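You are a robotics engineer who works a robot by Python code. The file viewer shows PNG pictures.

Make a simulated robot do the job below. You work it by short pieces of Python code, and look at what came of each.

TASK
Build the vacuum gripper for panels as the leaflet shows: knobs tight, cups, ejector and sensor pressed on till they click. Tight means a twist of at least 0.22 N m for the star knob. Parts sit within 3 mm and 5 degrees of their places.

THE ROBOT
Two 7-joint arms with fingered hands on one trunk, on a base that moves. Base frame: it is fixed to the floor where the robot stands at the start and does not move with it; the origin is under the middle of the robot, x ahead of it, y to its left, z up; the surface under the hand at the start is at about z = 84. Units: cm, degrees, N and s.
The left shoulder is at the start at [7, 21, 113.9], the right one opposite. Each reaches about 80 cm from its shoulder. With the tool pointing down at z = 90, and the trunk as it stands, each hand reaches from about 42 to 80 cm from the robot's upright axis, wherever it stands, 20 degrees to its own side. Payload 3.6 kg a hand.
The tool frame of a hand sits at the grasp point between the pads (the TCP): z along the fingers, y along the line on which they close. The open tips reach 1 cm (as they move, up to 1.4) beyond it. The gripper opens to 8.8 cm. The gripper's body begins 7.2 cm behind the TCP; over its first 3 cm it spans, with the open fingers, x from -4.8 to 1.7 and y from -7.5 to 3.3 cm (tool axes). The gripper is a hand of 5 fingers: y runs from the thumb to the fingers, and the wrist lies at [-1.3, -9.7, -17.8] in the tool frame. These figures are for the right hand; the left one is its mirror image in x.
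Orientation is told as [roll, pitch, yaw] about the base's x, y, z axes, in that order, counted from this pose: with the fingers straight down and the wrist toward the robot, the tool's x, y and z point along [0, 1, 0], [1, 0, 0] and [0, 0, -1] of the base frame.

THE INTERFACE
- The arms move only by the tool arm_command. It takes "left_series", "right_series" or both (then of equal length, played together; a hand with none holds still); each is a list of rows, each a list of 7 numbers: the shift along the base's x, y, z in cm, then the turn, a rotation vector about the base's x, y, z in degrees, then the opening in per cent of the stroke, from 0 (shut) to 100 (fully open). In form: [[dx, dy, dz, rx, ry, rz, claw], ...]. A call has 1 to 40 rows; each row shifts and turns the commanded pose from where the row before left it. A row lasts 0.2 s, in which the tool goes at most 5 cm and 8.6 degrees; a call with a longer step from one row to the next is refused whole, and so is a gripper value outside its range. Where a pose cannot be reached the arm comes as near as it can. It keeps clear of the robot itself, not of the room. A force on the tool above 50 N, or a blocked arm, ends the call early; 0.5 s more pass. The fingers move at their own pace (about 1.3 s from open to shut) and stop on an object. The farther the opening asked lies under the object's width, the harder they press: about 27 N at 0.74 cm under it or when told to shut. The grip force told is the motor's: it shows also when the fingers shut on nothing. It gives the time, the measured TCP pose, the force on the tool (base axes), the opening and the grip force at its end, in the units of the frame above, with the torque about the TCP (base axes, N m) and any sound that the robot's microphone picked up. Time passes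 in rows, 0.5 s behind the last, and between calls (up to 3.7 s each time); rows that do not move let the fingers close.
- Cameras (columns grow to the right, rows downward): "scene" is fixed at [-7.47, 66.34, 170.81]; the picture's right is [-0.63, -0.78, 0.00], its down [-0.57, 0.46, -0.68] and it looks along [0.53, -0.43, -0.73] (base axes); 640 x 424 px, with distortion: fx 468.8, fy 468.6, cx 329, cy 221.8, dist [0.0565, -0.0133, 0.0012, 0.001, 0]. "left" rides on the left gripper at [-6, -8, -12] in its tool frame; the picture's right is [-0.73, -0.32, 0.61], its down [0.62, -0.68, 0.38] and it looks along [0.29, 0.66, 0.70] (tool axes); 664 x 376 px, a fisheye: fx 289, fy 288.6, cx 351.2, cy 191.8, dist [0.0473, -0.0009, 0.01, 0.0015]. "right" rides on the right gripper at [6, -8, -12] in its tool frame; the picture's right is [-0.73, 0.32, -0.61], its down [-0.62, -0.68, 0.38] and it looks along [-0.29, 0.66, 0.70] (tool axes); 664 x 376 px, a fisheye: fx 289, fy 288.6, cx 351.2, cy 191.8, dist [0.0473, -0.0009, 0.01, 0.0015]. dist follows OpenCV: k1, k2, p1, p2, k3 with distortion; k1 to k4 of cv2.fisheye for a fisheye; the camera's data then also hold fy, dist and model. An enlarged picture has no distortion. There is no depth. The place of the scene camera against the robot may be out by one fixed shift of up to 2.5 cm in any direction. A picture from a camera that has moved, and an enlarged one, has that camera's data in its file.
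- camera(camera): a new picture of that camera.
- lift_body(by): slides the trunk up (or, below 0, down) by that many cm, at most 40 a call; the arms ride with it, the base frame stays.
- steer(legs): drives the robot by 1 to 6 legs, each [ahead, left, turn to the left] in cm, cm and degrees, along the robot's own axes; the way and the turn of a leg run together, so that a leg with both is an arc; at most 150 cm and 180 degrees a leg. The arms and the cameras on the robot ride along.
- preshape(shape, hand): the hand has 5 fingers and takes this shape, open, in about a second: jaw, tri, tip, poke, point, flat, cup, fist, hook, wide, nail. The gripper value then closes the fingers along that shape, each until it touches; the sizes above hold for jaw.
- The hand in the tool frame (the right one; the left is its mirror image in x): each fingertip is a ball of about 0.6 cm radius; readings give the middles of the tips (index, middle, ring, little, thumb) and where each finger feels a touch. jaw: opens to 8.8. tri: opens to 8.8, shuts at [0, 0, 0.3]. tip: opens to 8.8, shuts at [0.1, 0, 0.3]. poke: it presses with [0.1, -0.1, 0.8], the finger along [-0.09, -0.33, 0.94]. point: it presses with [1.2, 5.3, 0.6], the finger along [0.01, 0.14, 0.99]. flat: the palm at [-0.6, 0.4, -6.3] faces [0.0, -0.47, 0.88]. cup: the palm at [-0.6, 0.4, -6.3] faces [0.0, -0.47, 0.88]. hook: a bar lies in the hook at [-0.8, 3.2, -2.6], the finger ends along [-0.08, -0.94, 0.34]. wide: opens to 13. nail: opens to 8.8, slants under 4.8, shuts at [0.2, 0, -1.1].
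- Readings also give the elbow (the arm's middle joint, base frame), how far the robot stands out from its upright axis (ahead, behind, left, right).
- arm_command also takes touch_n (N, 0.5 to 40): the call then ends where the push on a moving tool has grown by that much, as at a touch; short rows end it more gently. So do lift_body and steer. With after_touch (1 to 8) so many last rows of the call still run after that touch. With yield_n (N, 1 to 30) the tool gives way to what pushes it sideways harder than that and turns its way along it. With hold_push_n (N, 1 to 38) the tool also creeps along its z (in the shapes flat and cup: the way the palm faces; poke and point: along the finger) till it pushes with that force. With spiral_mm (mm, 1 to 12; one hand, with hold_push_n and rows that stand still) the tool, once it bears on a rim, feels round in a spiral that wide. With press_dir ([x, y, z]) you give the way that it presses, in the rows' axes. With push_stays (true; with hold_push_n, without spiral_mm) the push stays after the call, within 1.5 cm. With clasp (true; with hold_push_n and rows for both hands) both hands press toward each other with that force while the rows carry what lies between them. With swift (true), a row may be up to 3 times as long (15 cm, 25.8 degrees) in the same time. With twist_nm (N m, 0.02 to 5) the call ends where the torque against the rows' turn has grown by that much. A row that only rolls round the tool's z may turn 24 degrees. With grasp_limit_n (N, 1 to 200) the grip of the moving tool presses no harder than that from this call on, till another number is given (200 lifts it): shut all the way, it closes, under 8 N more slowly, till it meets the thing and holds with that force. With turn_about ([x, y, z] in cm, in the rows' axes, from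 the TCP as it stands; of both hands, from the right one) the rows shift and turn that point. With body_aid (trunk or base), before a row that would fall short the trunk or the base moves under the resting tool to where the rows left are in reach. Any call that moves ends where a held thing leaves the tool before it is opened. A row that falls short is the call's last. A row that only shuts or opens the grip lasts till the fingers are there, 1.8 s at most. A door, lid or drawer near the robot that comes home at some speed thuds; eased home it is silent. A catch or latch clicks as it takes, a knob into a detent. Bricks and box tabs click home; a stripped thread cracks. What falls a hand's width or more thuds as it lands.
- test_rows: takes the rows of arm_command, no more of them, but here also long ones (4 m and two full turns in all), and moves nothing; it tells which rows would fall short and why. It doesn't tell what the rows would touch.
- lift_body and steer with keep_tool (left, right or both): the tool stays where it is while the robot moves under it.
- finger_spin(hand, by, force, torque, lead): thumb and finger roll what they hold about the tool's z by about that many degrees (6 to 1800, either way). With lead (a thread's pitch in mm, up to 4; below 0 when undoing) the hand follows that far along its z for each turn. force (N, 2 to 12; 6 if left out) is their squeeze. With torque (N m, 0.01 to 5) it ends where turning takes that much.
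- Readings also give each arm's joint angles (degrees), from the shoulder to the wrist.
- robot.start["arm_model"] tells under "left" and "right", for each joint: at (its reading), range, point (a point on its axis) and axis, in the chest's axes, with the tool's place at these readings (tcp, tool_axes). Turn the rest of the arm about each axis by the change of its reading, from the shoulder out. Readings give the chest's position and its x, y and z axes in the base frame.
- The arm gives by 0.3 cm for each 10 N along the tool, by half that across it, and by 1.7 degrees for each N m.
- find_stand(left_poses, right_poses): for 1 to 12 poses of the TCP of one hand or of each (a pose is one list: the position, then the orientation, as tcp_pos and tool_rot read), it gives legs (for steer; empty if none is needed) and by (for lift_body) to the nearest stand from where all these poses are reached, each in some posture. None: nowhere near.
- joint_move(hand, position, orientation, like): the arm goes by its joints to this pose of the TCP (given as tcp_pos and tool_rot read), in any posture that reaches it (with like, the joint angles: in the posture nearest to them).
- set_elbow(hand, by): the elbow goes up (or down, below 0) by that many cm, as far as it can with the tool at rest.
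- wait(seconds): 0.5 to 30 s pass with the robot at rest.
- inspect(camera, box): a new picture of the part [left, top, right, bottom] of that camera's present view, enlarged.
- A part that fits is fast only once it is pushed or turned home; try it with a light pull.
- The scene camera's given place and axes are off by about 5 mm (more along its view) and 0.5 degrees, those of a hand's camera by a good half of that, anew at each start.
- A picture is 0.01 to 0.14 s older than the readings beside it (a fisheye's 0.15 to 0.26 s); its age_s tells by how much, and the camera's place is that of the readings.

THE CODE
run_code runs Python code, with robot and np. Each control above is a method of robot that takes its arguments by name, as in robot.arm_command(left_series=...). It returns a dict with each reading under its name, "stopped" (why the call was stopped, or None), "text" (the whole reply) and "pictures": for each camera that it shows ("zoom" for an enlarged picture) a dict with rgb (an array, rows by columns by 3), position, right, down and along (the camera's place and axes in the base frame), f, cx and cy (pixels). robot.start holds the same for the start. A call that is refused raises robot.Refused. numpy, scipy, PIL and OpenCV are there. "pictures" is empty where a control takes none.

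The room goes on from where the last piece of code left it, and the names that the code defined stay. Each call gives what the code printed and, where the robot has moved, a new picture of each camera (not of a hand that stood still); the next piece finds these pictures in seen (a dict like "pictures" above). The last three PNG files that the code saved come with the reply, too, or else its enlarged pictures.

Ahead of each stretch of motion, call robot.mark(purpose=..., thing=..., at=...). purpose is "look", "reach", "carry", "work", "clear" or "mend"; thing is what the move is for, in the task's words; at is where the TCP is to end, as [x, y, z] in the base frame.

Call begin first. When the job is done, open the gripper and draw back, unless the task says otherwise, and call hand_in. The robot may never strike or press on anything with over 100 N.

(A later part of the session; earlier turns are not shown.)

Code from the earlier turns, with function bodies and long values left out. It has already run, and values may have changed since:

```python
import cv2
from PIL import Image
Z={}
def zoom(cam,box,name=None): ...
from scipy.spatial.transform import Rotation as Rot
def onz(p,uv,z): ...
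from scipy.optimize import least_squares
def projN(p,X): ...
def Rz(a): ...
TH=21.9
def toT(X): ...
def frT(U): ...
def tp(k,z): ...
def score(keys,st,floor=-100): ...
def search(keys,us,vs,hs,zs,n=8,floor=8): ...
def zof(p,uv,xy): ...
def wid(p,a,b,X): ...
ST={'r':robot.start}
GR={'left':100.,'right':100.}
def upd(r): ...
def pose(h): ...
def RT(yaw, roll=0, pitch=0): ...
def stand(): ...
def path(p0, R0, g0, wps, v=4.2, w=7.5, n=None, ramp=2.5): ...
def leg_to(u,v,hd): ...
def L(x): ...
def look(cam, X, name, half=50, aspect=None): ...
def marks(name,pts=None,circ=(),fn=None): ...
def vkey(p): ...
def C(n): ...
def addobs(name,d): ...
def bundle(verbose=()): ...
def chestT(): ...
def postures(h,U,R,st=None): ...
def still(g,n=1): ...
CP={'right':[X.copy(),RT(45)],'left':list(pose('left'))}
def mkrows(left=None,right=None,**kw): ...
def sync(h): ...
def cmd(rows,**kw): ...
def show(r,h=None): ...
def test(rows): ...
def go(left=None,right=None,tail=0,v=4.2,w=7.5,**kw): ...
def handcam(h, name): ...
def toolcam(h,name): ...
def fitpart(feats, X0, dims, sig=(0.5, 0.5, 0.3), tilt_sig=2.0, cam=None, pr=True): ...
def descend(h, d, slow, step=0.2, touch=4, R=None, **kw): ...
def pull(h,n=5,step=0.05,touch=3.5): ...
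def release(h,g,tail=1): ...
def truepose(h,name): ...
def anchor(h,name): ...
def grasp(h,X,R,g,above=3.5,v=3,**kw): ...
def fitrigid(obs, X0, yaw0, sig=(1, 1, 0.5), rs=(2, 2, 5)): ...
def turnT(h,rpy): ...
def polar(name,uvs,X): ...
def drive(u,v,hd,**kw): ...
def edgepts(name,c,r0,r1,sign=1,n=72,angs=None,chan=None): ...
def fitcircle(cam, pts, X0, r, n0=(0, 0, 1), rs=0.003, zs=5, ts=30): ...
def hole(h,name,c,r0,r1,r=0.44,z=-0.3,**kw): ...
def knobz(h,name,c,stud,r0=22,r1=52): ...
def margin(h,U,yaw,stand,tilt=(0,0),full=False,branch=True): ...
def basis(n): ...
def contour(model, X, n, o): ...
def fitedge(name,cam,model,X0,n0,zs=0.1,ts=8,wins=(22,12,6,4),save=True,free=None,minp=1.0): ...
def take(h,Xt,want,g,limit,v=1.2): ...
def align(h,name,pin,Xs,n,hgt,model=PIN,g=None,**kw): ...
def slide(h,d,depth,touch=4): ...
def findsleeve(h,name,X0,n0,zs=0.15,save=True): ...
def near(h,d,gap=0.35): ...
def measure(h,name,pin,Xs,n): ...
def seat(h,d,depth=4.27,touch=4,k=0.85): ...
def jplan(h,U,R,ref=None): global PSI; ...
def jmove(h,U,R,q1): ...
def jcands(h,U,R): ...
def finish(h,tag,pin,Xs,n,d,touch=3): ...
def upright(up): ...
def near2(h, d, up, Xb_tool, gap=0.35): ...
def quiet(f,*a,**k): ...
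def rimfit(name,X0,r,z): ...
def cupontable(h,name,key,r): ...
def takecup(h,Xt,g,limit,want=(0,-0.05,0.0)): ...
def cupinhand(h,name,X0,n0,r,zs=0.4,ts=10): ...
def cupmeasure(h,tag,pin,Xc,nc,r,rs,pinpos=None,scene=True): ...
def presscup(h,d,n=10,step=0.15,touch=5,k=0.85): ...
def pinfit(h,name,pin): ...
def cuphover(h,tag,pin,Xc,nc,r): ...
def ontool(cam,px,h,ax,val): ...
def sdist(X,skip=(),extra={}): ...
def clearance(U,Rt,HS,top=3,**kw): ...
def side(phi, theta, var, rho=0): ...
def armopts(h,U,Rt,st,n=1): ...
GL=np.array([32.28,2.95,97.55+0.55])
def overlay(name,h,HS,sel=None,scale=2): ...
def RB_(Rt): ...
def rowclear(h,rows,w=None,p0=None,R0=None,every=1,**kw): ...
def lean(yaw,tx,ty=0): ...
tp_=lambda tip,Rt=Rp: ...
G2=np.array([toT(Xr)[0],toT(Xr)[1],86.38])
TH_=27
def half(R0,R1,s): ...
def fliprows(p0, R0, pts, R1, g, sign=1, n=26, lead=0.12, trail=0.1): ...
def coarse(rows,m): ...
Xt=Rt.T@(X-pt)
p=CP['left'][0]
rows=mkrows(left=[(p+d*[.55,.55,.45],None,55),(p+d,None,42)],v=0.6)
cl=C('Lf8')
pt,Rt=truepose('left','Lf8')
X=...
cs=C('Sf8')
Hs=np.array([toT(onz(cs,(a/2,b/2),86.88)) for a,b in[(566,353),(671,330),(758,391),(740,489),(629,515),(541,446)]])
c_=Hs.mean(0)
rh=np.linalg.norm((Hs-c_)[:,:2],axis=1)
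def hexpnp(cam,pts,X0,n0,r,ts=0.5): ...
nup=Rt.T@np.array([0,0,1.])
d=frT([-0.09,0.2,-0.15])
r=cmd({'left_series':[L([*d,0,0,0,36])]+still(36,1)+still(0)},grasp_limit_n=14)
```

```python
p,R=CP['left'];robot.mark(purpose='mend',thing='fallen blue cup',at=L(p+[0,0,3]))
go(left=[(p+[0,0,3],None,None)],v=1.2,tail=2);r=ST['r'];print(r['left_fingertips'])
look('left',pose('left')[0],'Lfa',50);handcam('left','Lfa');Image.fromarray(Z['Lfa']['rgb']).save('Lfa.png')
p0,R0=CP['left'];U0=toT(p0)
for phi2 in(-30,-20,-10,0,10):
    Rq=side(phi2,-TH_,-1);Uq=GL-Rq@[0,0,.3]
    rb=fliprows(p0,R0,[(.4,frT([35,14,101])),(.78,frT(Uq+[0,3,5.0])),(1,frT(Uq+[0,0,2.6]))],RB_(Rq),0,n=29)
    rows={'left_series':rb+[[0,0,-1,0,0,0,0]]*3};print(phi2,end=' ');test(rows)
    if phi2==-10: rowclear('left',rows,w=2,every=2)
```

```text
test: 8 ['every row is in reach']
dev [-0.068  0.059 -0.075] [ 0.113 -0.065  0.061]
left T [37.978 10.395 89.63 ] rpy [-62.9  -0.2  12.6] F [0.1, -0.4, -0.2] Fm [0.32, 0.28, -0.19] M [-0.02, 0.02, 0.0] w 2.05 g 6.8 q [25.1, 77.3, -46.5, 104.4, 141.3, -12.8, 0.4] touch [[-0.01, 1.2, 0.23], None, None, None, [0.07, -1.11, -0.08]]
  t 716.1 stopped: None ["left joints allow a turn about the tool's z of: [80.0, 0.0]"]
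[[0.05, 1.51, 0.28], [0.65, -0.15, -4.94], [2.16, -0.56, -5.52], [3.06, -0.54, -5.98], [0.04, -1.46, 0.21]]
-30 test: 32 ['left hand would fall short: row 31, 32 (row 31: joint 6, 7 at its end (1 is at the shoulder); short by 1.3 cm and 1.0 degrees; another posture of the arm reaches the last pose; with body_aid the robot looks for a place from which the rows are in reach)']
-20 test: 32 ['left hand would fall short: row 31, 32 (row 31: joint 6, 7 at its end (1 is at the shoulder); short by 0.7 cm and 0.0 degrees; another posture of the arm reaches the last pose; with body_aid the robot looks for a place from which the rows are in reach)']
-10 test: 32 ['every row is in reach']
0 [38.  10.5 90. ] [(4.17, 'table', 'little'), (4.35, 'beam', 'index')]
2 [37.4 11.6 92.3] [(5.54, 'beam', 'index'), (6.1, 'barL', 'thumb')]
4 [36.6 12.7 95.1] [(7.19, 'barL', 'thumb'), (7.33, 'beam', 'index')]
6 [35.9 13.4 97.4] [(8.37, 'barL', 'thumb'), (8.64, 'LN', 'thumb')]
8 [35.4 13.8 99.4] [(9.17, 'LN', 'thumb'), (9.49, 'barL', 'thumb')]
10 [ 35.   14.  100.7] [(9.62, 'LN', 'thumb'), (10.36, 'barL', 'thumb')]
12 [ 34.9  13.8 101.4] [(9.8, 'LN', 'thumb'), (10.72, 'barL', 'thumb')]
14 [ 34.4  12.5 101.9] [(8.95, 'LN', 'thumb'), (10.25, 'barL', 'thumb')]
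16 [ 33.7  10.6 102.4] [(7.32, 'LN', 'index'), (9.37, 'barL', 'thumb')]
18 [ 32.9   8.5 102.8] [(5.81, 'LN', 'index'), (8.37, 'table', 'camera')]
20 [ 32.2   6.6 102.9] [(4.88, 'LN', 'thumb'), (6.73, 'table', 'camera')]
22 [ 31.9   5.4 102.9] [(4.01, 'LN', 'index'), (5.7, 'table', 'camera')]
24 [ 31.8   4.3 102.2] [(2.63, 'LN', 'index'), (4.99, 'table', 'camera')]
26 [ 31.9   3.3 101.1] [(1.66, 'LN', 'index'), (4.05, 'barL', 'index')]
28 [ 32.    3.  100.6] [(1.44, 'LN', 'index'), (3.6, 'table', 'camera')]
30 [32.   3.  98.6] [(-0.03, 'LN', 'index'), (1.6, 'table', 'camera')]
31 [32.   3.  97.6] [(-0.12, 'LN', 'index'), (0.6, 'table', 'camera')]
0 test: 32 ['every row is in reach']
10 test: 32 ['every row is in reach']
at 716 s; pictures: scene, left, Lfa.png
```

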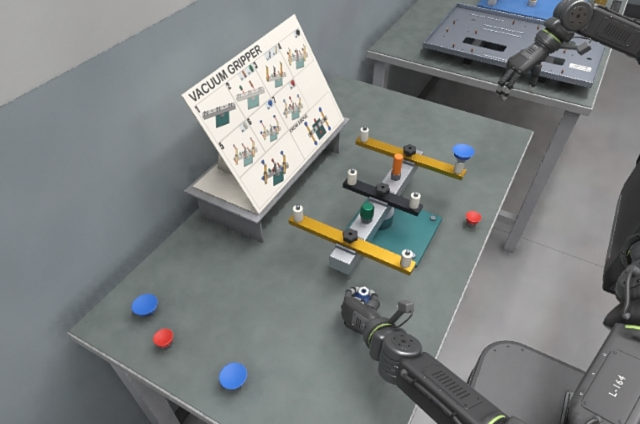

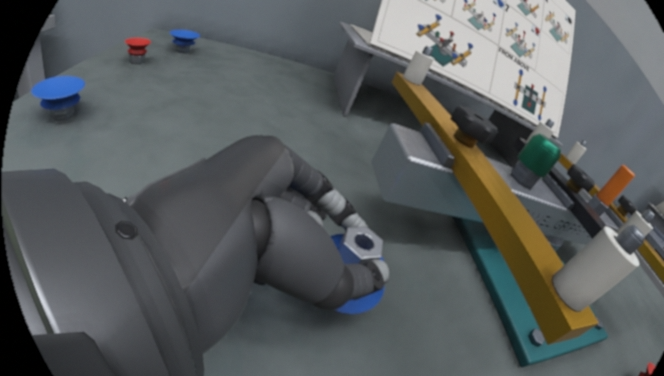

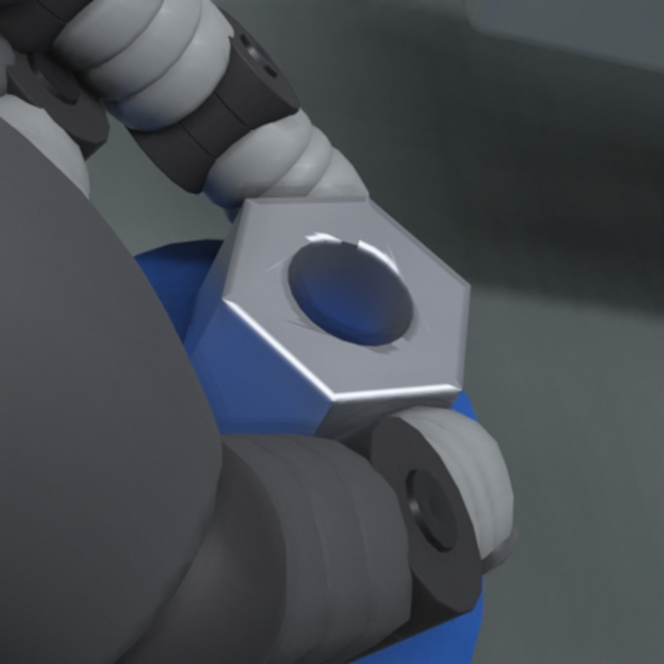

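```python
Rq=side(4,-TH_,-1);Uq=GL-Rq@[0,0,.3]
rb=fliprows(p0,R0,[(.4,frT([35,14,101])),(.78,frT(Uq+[0,3,5.0])),(1,frT(Uq+[0,0,2.5]))],RB_(Rq),0,n=30)
rows={'left_series':rb+still(0,1)};assert test({'left_series':rb+[[0,0,-1,0,0,0,0]]*3});print(rowclear('left',rows,w=2,every=40))
robot.mark(purpose='mend',thing='fallen blue cup',at=L(frT(Uq+[0,0,2.5])))
r=cmd(rows);print(r['left_fingertips'],toT(r['left_elbow']))
look('left',pose('left')[0]-[0,0,1],'Lfb',60);handcam('left','Lfb');Image.fromarray(Z['Lfb']['rgb']).save('Lfb.png')
look('scene',pose('left')[0]-[0,0,0.5],'Sfb',30);Image.fromarray(Z['Sfb']['rgb']).resize((1280,848),Image.LANCZOS).save('Sfb.png')
```

```text
test: 33 ['every row is in reach']
0 [38.  10.5 90. ] [(4.16, 'table', 'little'), (4.34, 'beam', 'index')]
30 [ 32.    2.9 100.5] [(1.36, 'LN', 'index'), (3.43, 'barL', 'index')]
1.36
resync [ 3.159 10.995  0.066] [-117.196   31.045   -0.194]
left T [ 35.172  13.926 100.53 ] rpy [-16.  -40.5  -5.7] F [0.3, -0.3, -0.2] Fm None M [0.01, -0.01, -0.05] w 0.52 g 0.0 q [8.0, 106.3, -31.6, 129.0, 131.0, 22.1, -25.0] touch None
  t 719.1 stopped: stopped in row 13 (left hand): the held thing left the tool; the commanded pose is now the measured one ["left joints allow a turn about the tool's z of: [10.0, -30.0]", 'stopped in row 13 (left hand): the held thing left the tool; the commanded pose is now the measured one']
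[[-0.09, 1.01, 0.41], [0.65, -0.26, -4.03], [2.06, -0.6, -4.79], [3.0, -0.72, -5.22], [-0.01, -0.82, 0.36]] [ -6.02   33.686 120.72 ]
at 720 s; pictures: scene, left, Lfb.png, Sfb.png
```

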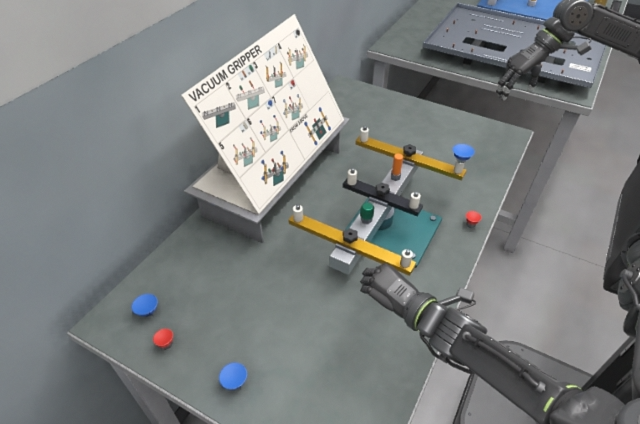

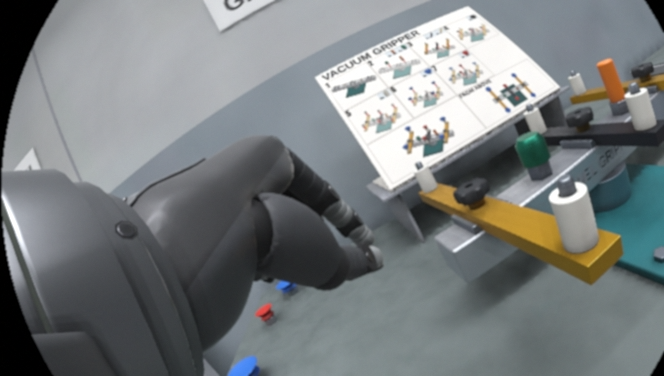

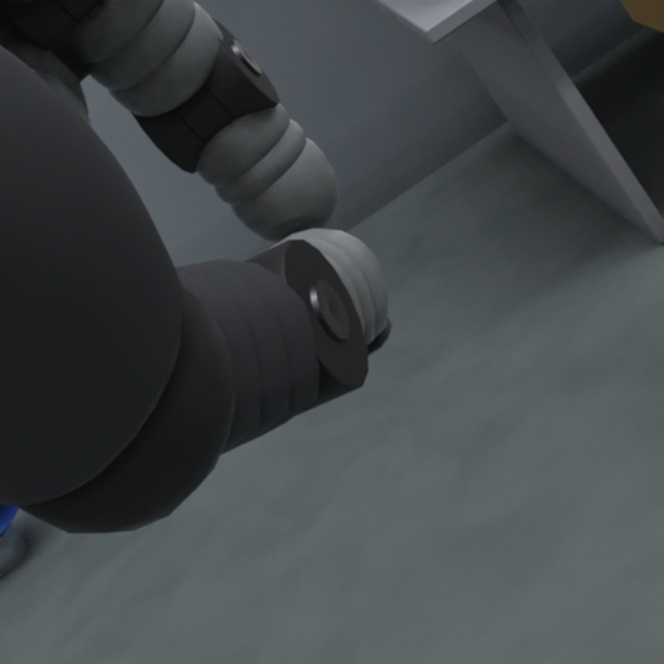

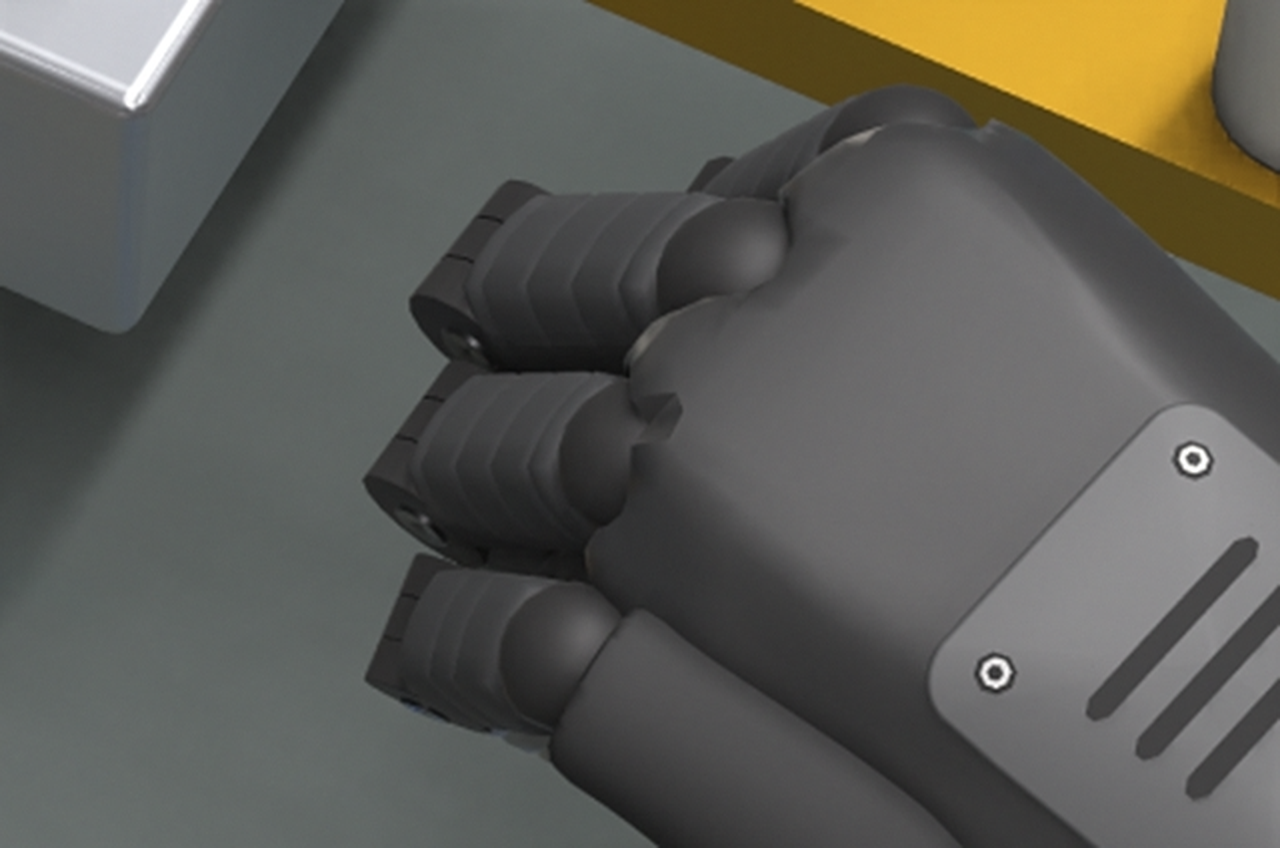

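```python
r=upd(robot.wait(seconds=1));print(r['text'])
for c in('scene','left','right'):
    p_=robot.camera(camera=c)['pictures'][c];Z[c[0].upper()+'find']=p_;im=Image.fromarray(p_['rgb']);im.resize((im.width*2,im.height*2),Image.LANCZOS).save(c[0].upper()+'find.png')
```

```text
time_s: 723.5
left_tcp_pos: [27.39, 26.03, 100.54]
left_tool_rot: [-16.7, -40.1, 16.8]
left_wrist_force: [-1.0, 0.4, 0.2]
left_mean force: [-0.21, 0.12, -0.25]
left_ft_torque: [-0.01, 0.0, -0.03]
left_width: 0.01
left_grip_force: 13.9
left_shape: tip
left_fingertips: [[-0.18, 0.19, 0.28], [0.82, -0.16, -4.85], [2.14, -0.46, -5.55], [3.1, -0.46, -5.92], [0.41, -0.19, 0.17]]
left_joint angles: [8.3, 106.4, -31.9, 128.9, 130.9, 21.6, -24.3]
left_elbow: [-18.15, 29.01, 120.72]
right_tcp_pos: [45.09, -40.19, 106.05]
right_tool_rot: [-0.2, -0.1, 72.1]
right_wrist_force: [-0.3, -0.4, -0.1]
right_mean force: [0.02, 0.0, -0.04]
right_ft_torque: [-0.03, 0.03, 0.02]
right_width: 7.08
right_grip_force: 0.0
right_shape: tri
right_fingertips: [[0.82, 4.16, 0.3], [-0.69, 4.28, 0.3], [-2.11, -0.62, -4.69], [-3.09, -0.72, -5.21], [0.0, -4.15, 0.22]]
right_joint angles: [80.1, 92.4, -60.5, 111.1, 115.8, -75.5, -29.6]
right_elbow: [20.61, -66.15, 114.28]
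trunk travel left (down, up): [-66.8, 27.2]
robot x, y, heading: [-6.35, -21.17, 22.0]
stands out: [50.5, 26.7, 58.1, 57.8]
chest position: [-6.45, -21.25, 113.2]
chest axes: [[0.9272, 0.3745, -0.0014], [-0.3745, 0.9272, 0.0001], [0.0014, 0.0004, 1.0]]
heard: thud
at 724 s; pictures: scene, Sfind.png, Lfind.png, Rfind.png
```

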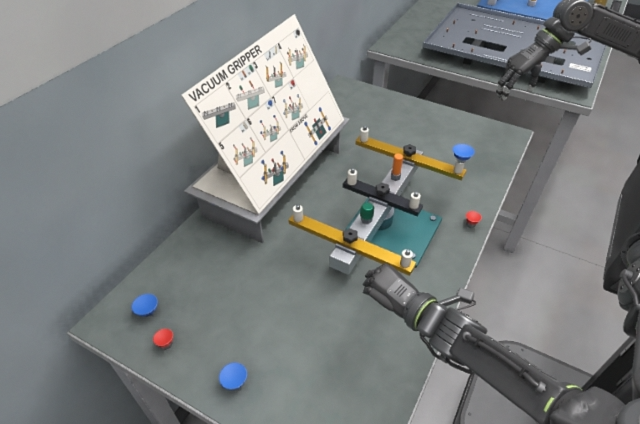

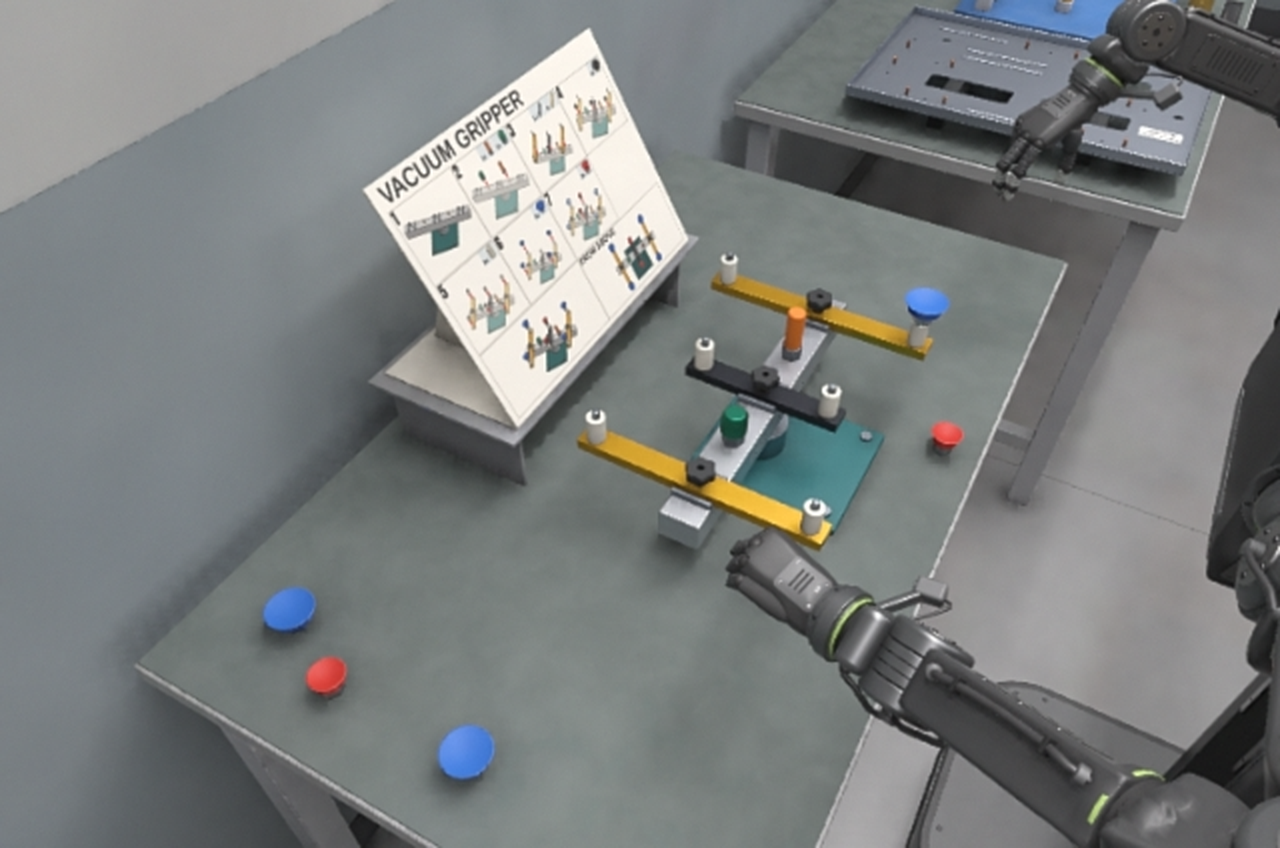

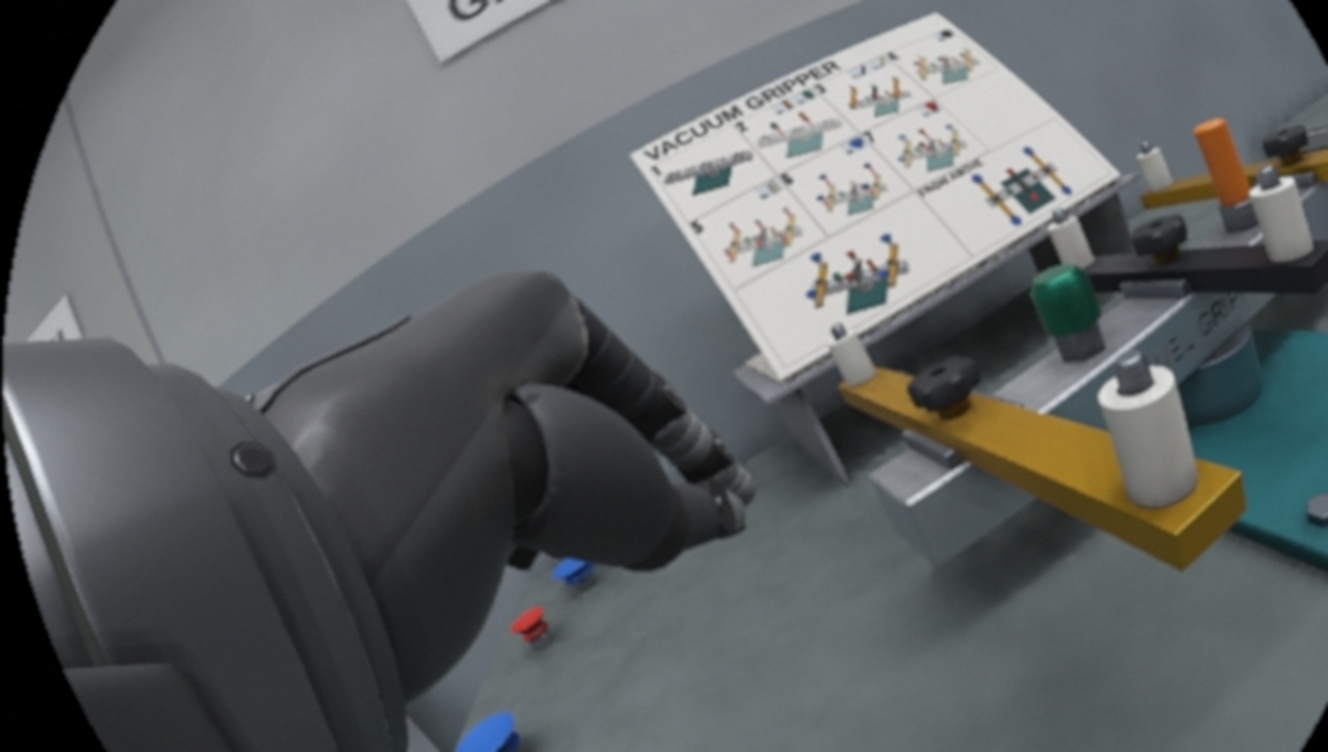

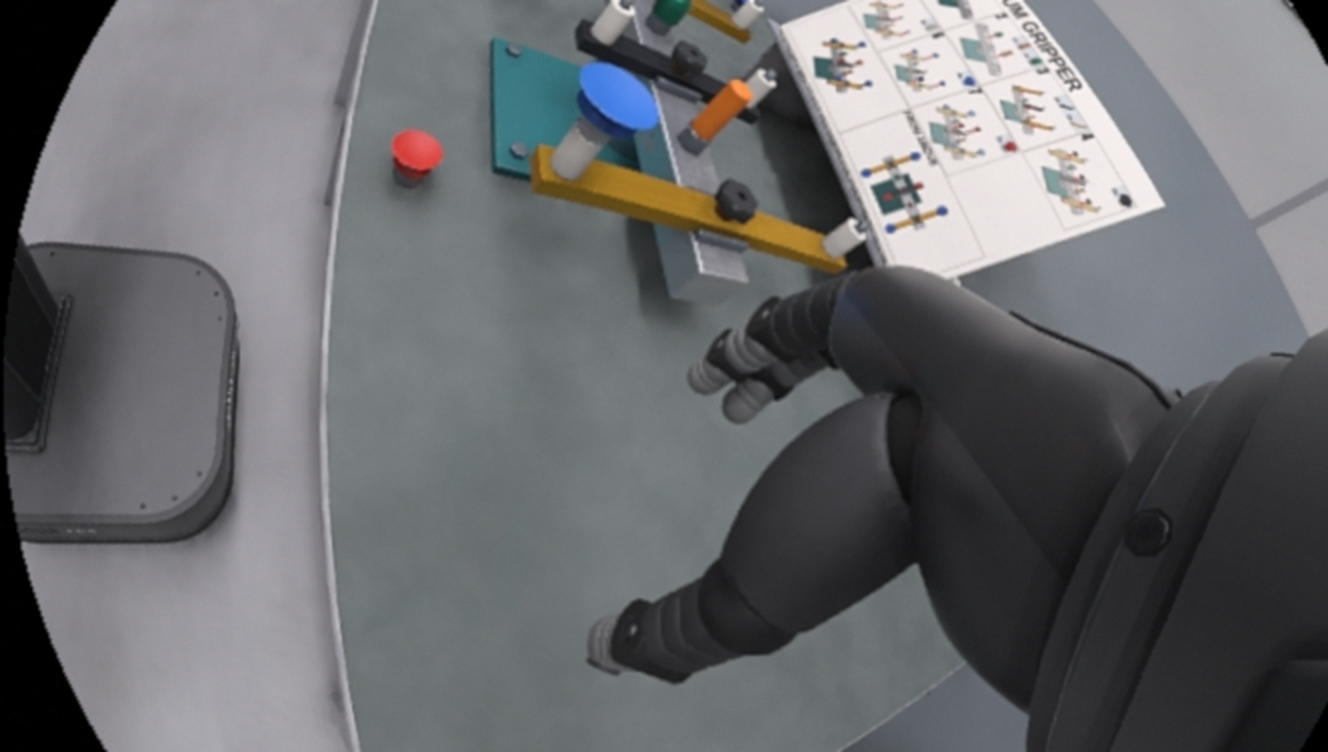

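```python
Image.fromarray(Z['Sfb']['rgb'][300:424,160:340]).resize((1080,744),Image.LANCZOS).save('Sq0.png')
zoom('scene',[380,260,630,424],'Sq1');im=Image.fromarray(Z['Sq1']['rgb']);im.resize((im.width*2,im.height*2),Image.LANCZOS).save('Sq1.png')
zoom('scene',[0,310,180,424],'Sq2');im=Image.fromarray(Z['Sq2']['rgb']);im.resize((im.width*2,im.height*2),Image.LANCZOS).save('Sq2.png')
```

```text
at 724 s; pictures: Sq0.png, Sq1.png, Sq2.png
```

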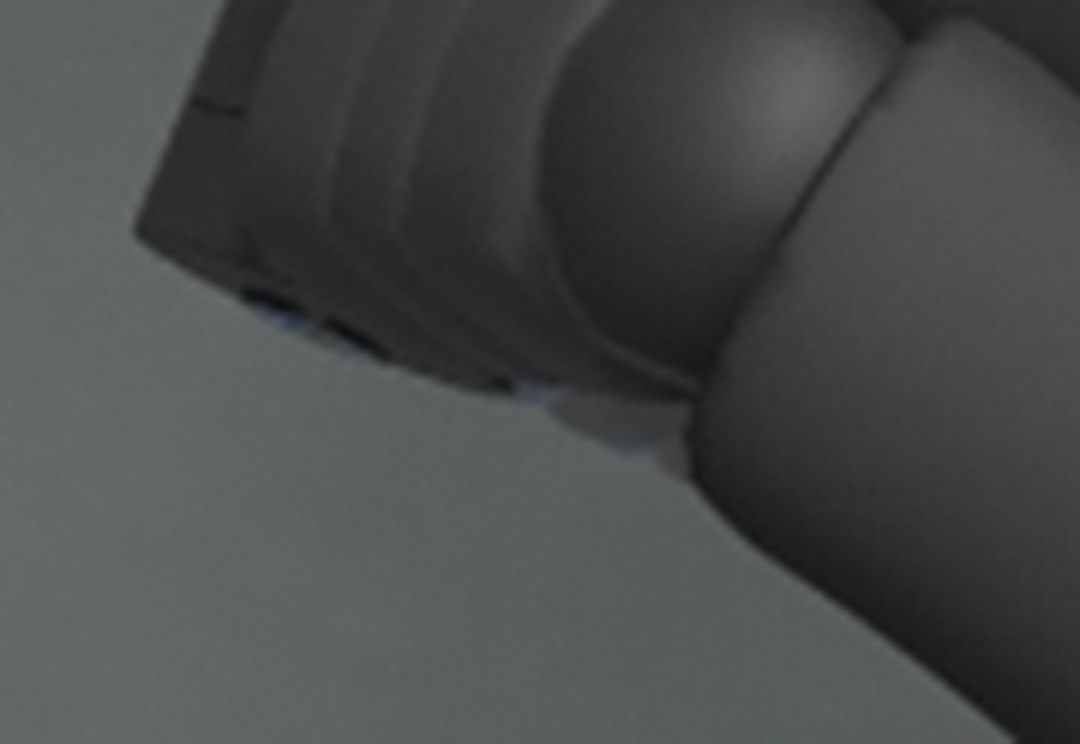

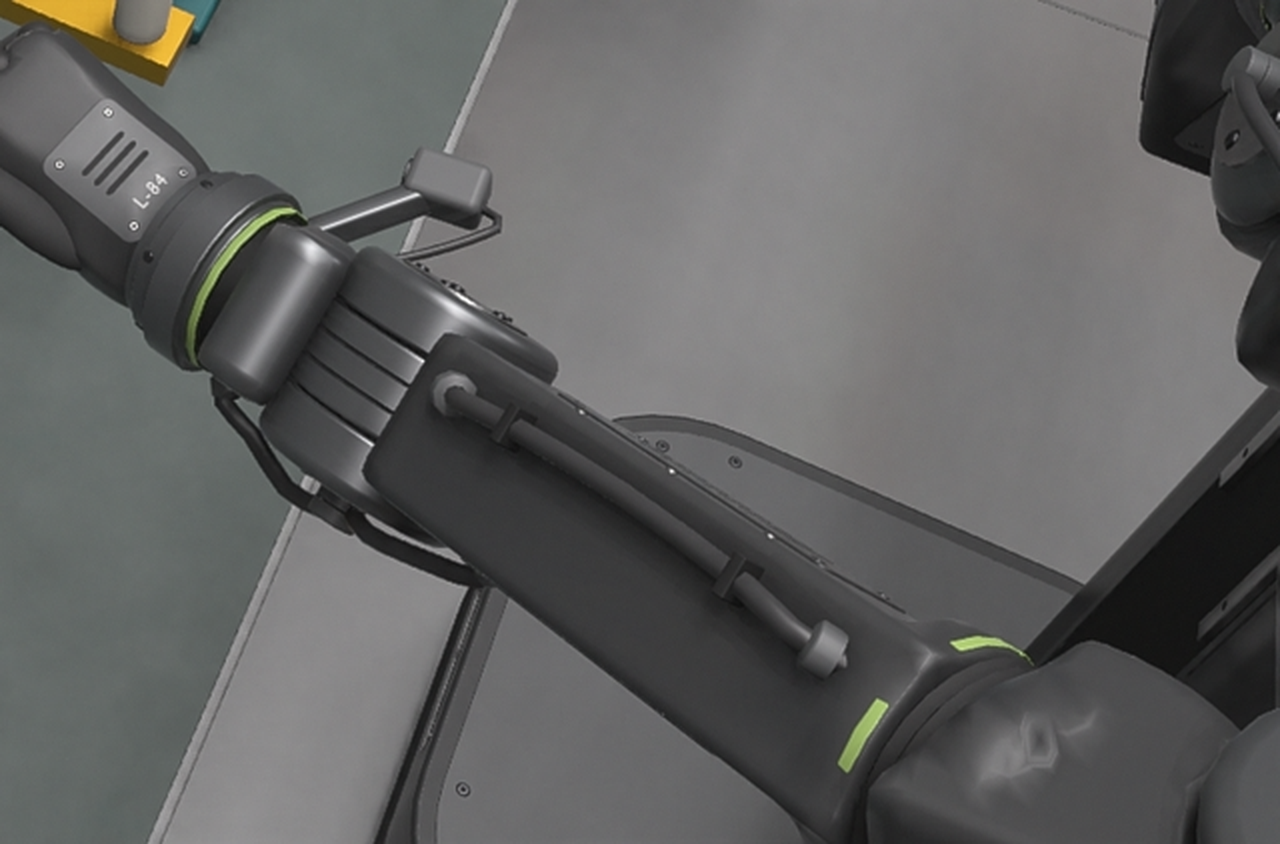

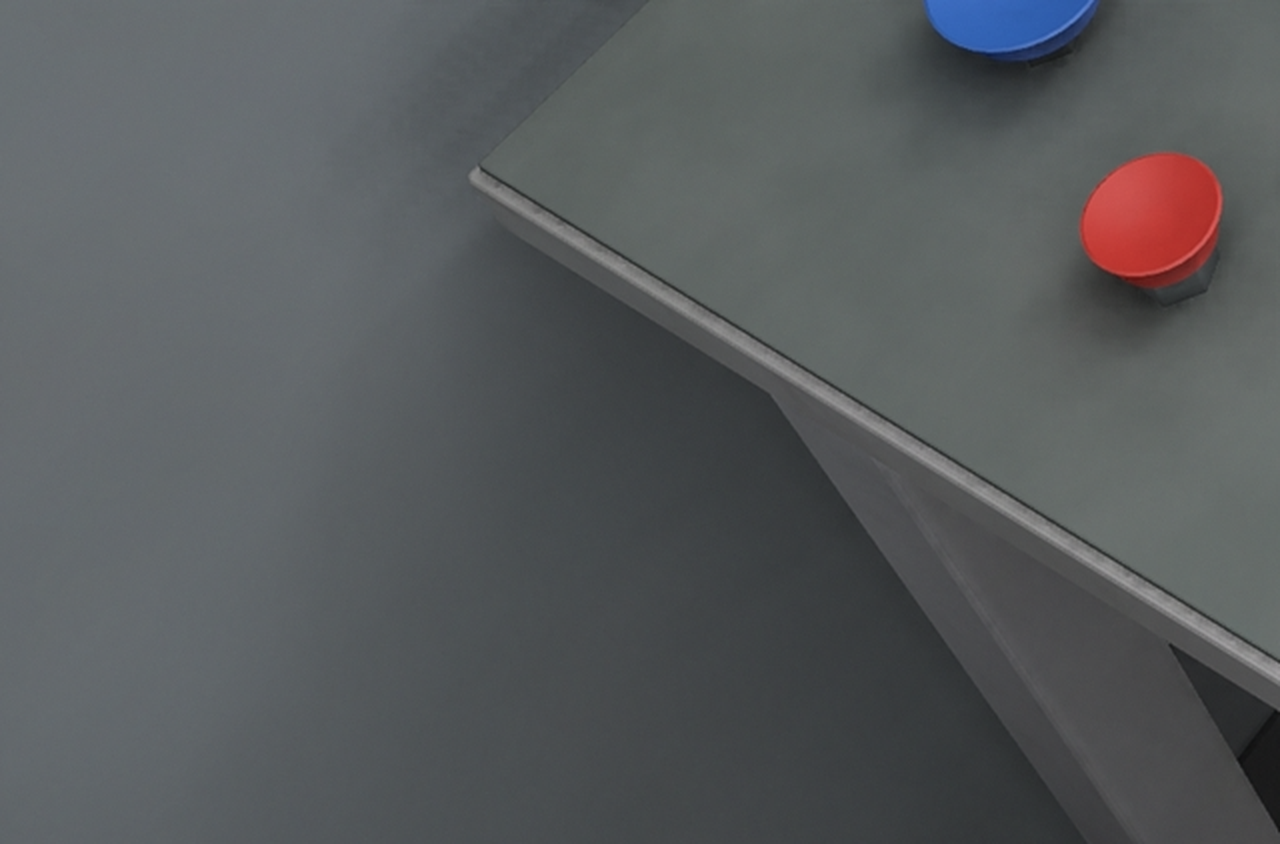

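```python
def topview(name,z,ur,vr,s):
    cam=C(name);us=np.arange(ur[1],ur[0],-1/s);vs=np.arange(vr[1],vr[0],-1/s);V,U=np.meshgrid(vs,us);X=np.c_[U.ravel(),V.ravel(),np.full(U.size,z)]@Rz(TH).T
    uv=projN(cam,X);front=(X-cam['position'])@cam['along']>0;uv[~front]=-10
    return cv2.remap(Z[name]['rgb'],uv[:,0].reshape(U.shape).astype(np.float32),uv[:,1].reshape(U.shape).astype(np.float32),cv2.INTER_LINEAR)
ims=[topview(n,84.5,(10,92),(-30,50),5.5) for n in('Sfind','Lfind','Rfind')]
Image.fromarray(np.hstack(ims)).save('Smap.png')
```

```text
at 724 s; pictures: Smap.png
```

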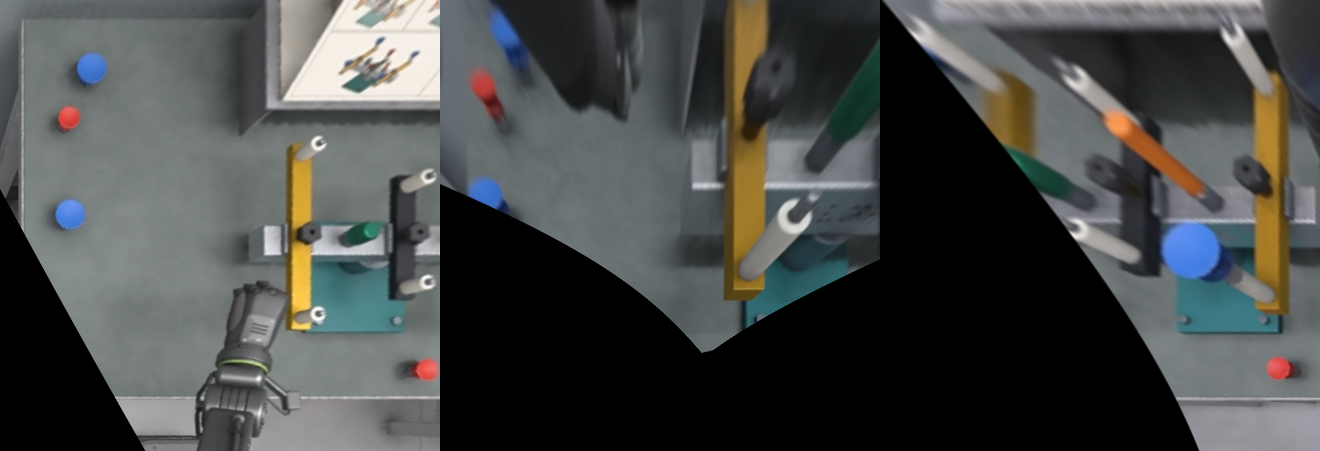

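```python
sync('left');GR['left']=0
robot.mark(purpose='look',thing='fallen blue cup',at=L(frT([30,20,105])))
r=go(left=[(frT([30,20,105]),RT(-35),40)],v=3,tail=2)
for c in('scene','left'):
    p_=robot.camera(camera=c)['pictures'][c];Z[c[0].upper()+'find']=p_;im=Image.fromarray(p_['rgb']);im.resize((im.width*2,im.height*2),Image.LANCZOS).save(c[0].upper()+'find.png')
```

```text
test: 12 ['every row is in reach']
dev [-0.128 -0.117 -0.08 ] [-0.143 -0.172 -0.2  ]
left T [ 29.872  19.883 104.92 ] rpy [ -0.1  -0.2 -35.2] F [-0.2, 0.7, 0.0] Fm [0.04, 0.05, 0.4] M [0.02, 0.02, 0.02] w 3.54 g 0.1 q [8.4, 115.3, -9.6, 111.2, 130.0, -46.6, -27.7] touch None
  t 726.0 stopped: None ["left joints allow a turn about the tool's z of: [60.0, -40.0]"]
at 726 s; pictures: scene, left, Sfind.png, Lfind.png
```

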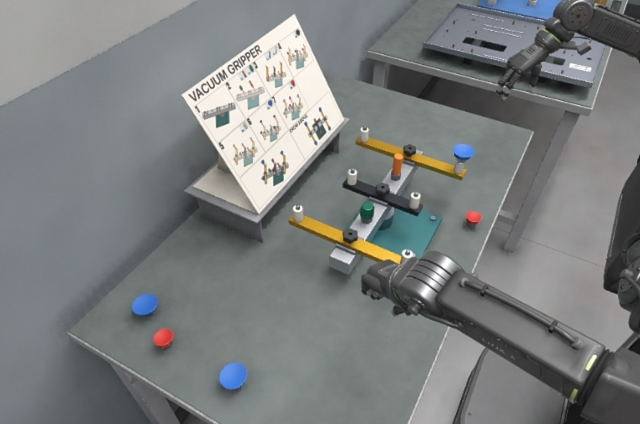

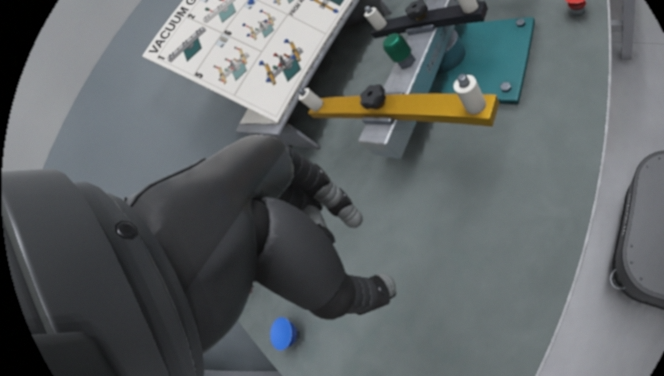

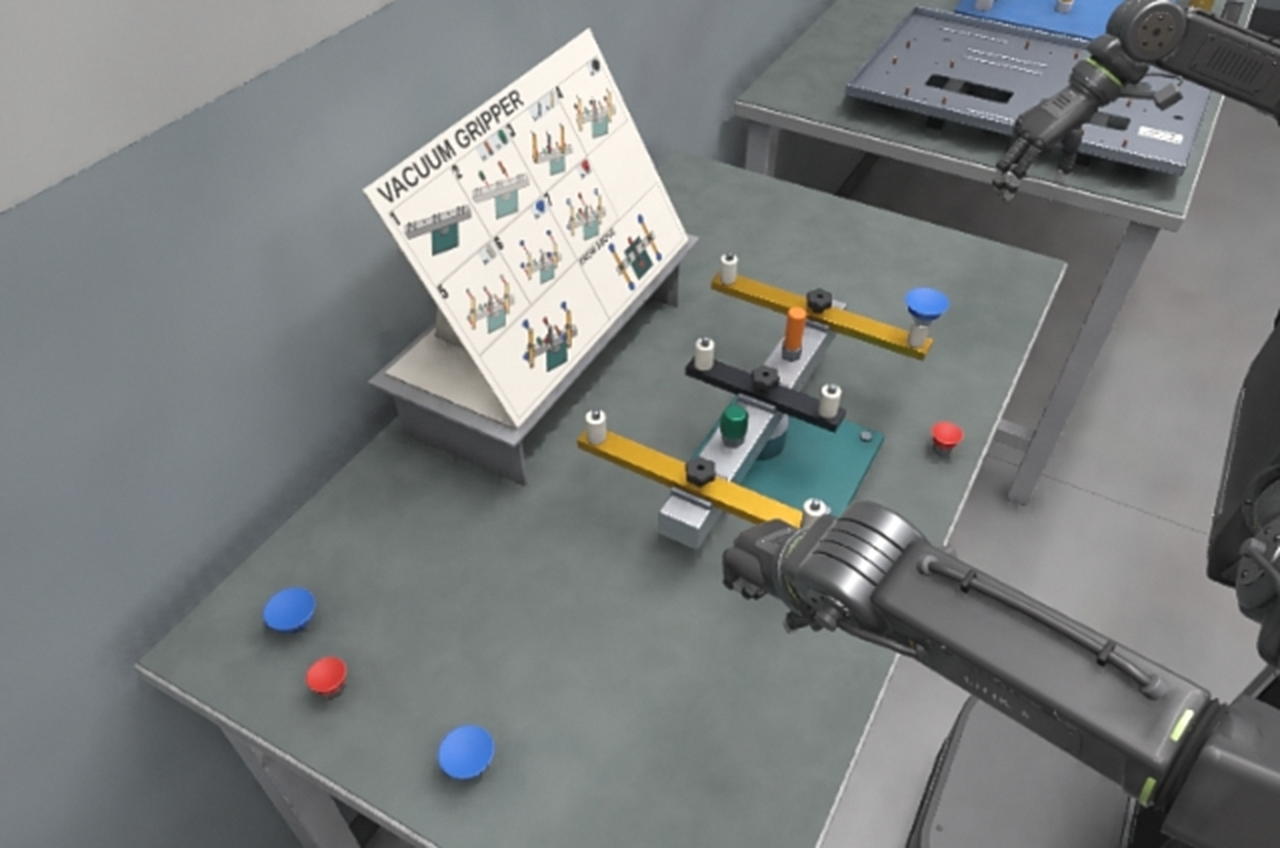

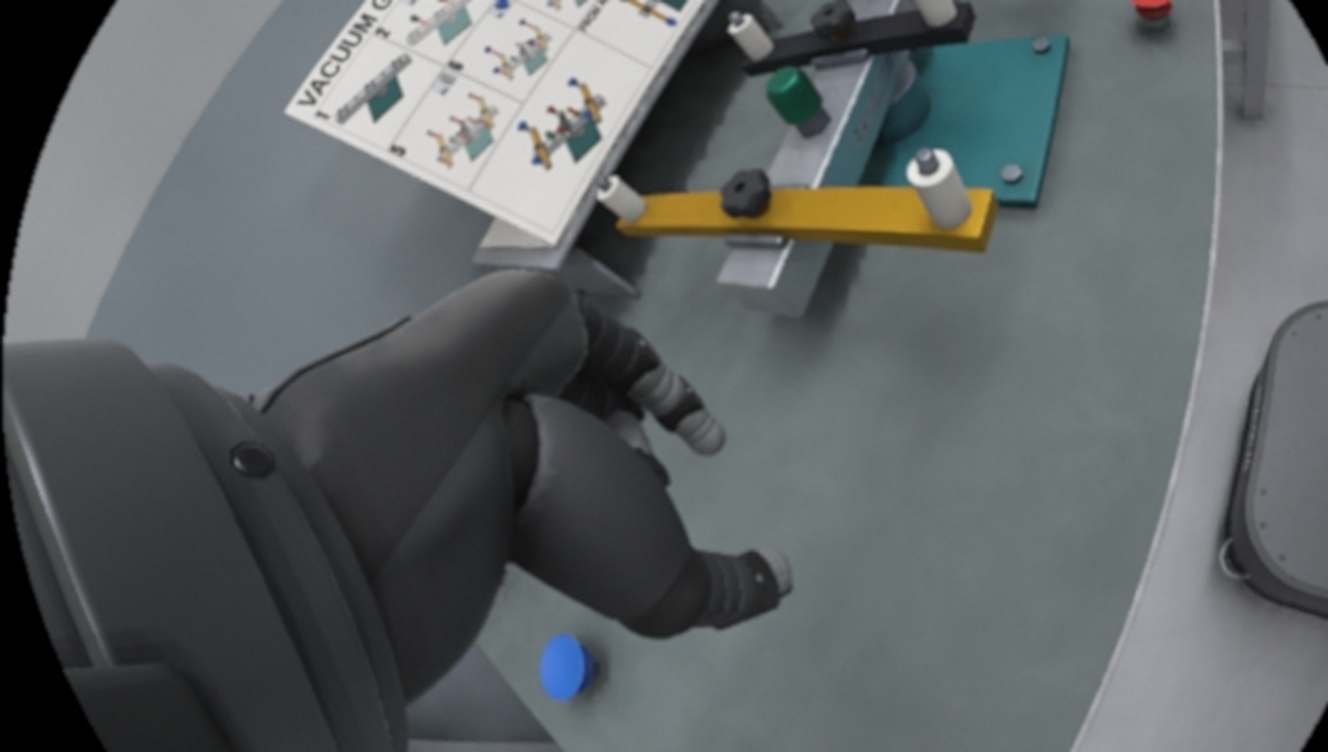

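```python
robot.mark(purpose='look',thing='fallen blue cup',at=L(frT([14,42,106])))
r=go(left=[(frT([14,42,106]),RT(-15),40)],v=4,tail=2)
for c in('scene','left'):
    p_=robot.camera(camera=c)['pictures'][c];Z[c[0].upper()+'find']=p_;im=Image.fromarray(p_['rgb']);im.resize((im.width*2,im.height*2),Image.LANCZOS).save(c[0].upper()+'find.png')
ims=[topview(n,1,(-70,100),(-80,110),2.3) for n in('Sfind','Lfind','Rfind')]
Image.fromarray(np.hstack(ims)).save('Smap.png')
```

```text
test: 12 ['every row is in reach']
dev [ 0.001 -0.012 -0.12 ] [-0.088 -0.111 -0.3  ]
left T [ 14.001  41.988 105.88 ] rpy [ -0.1  -0.1 -15.3] F [0.4, -1.1, 0.0] Fm [-0.52, 0.29, -0.07] M [-0.04, -0.02, 0.0] w 3.52 g 0.1 q [52.1, 127.6, -62.0, 94.8, 140.5, -59.6, -52.7] touch None
  t 728.5 stopped: None ["left joints allow a turn about the tool's z of: [30.0, -50.0]"]
at 729 s; pictures: scene, left, Sfind.png, Lfind.png, Smap.png
```

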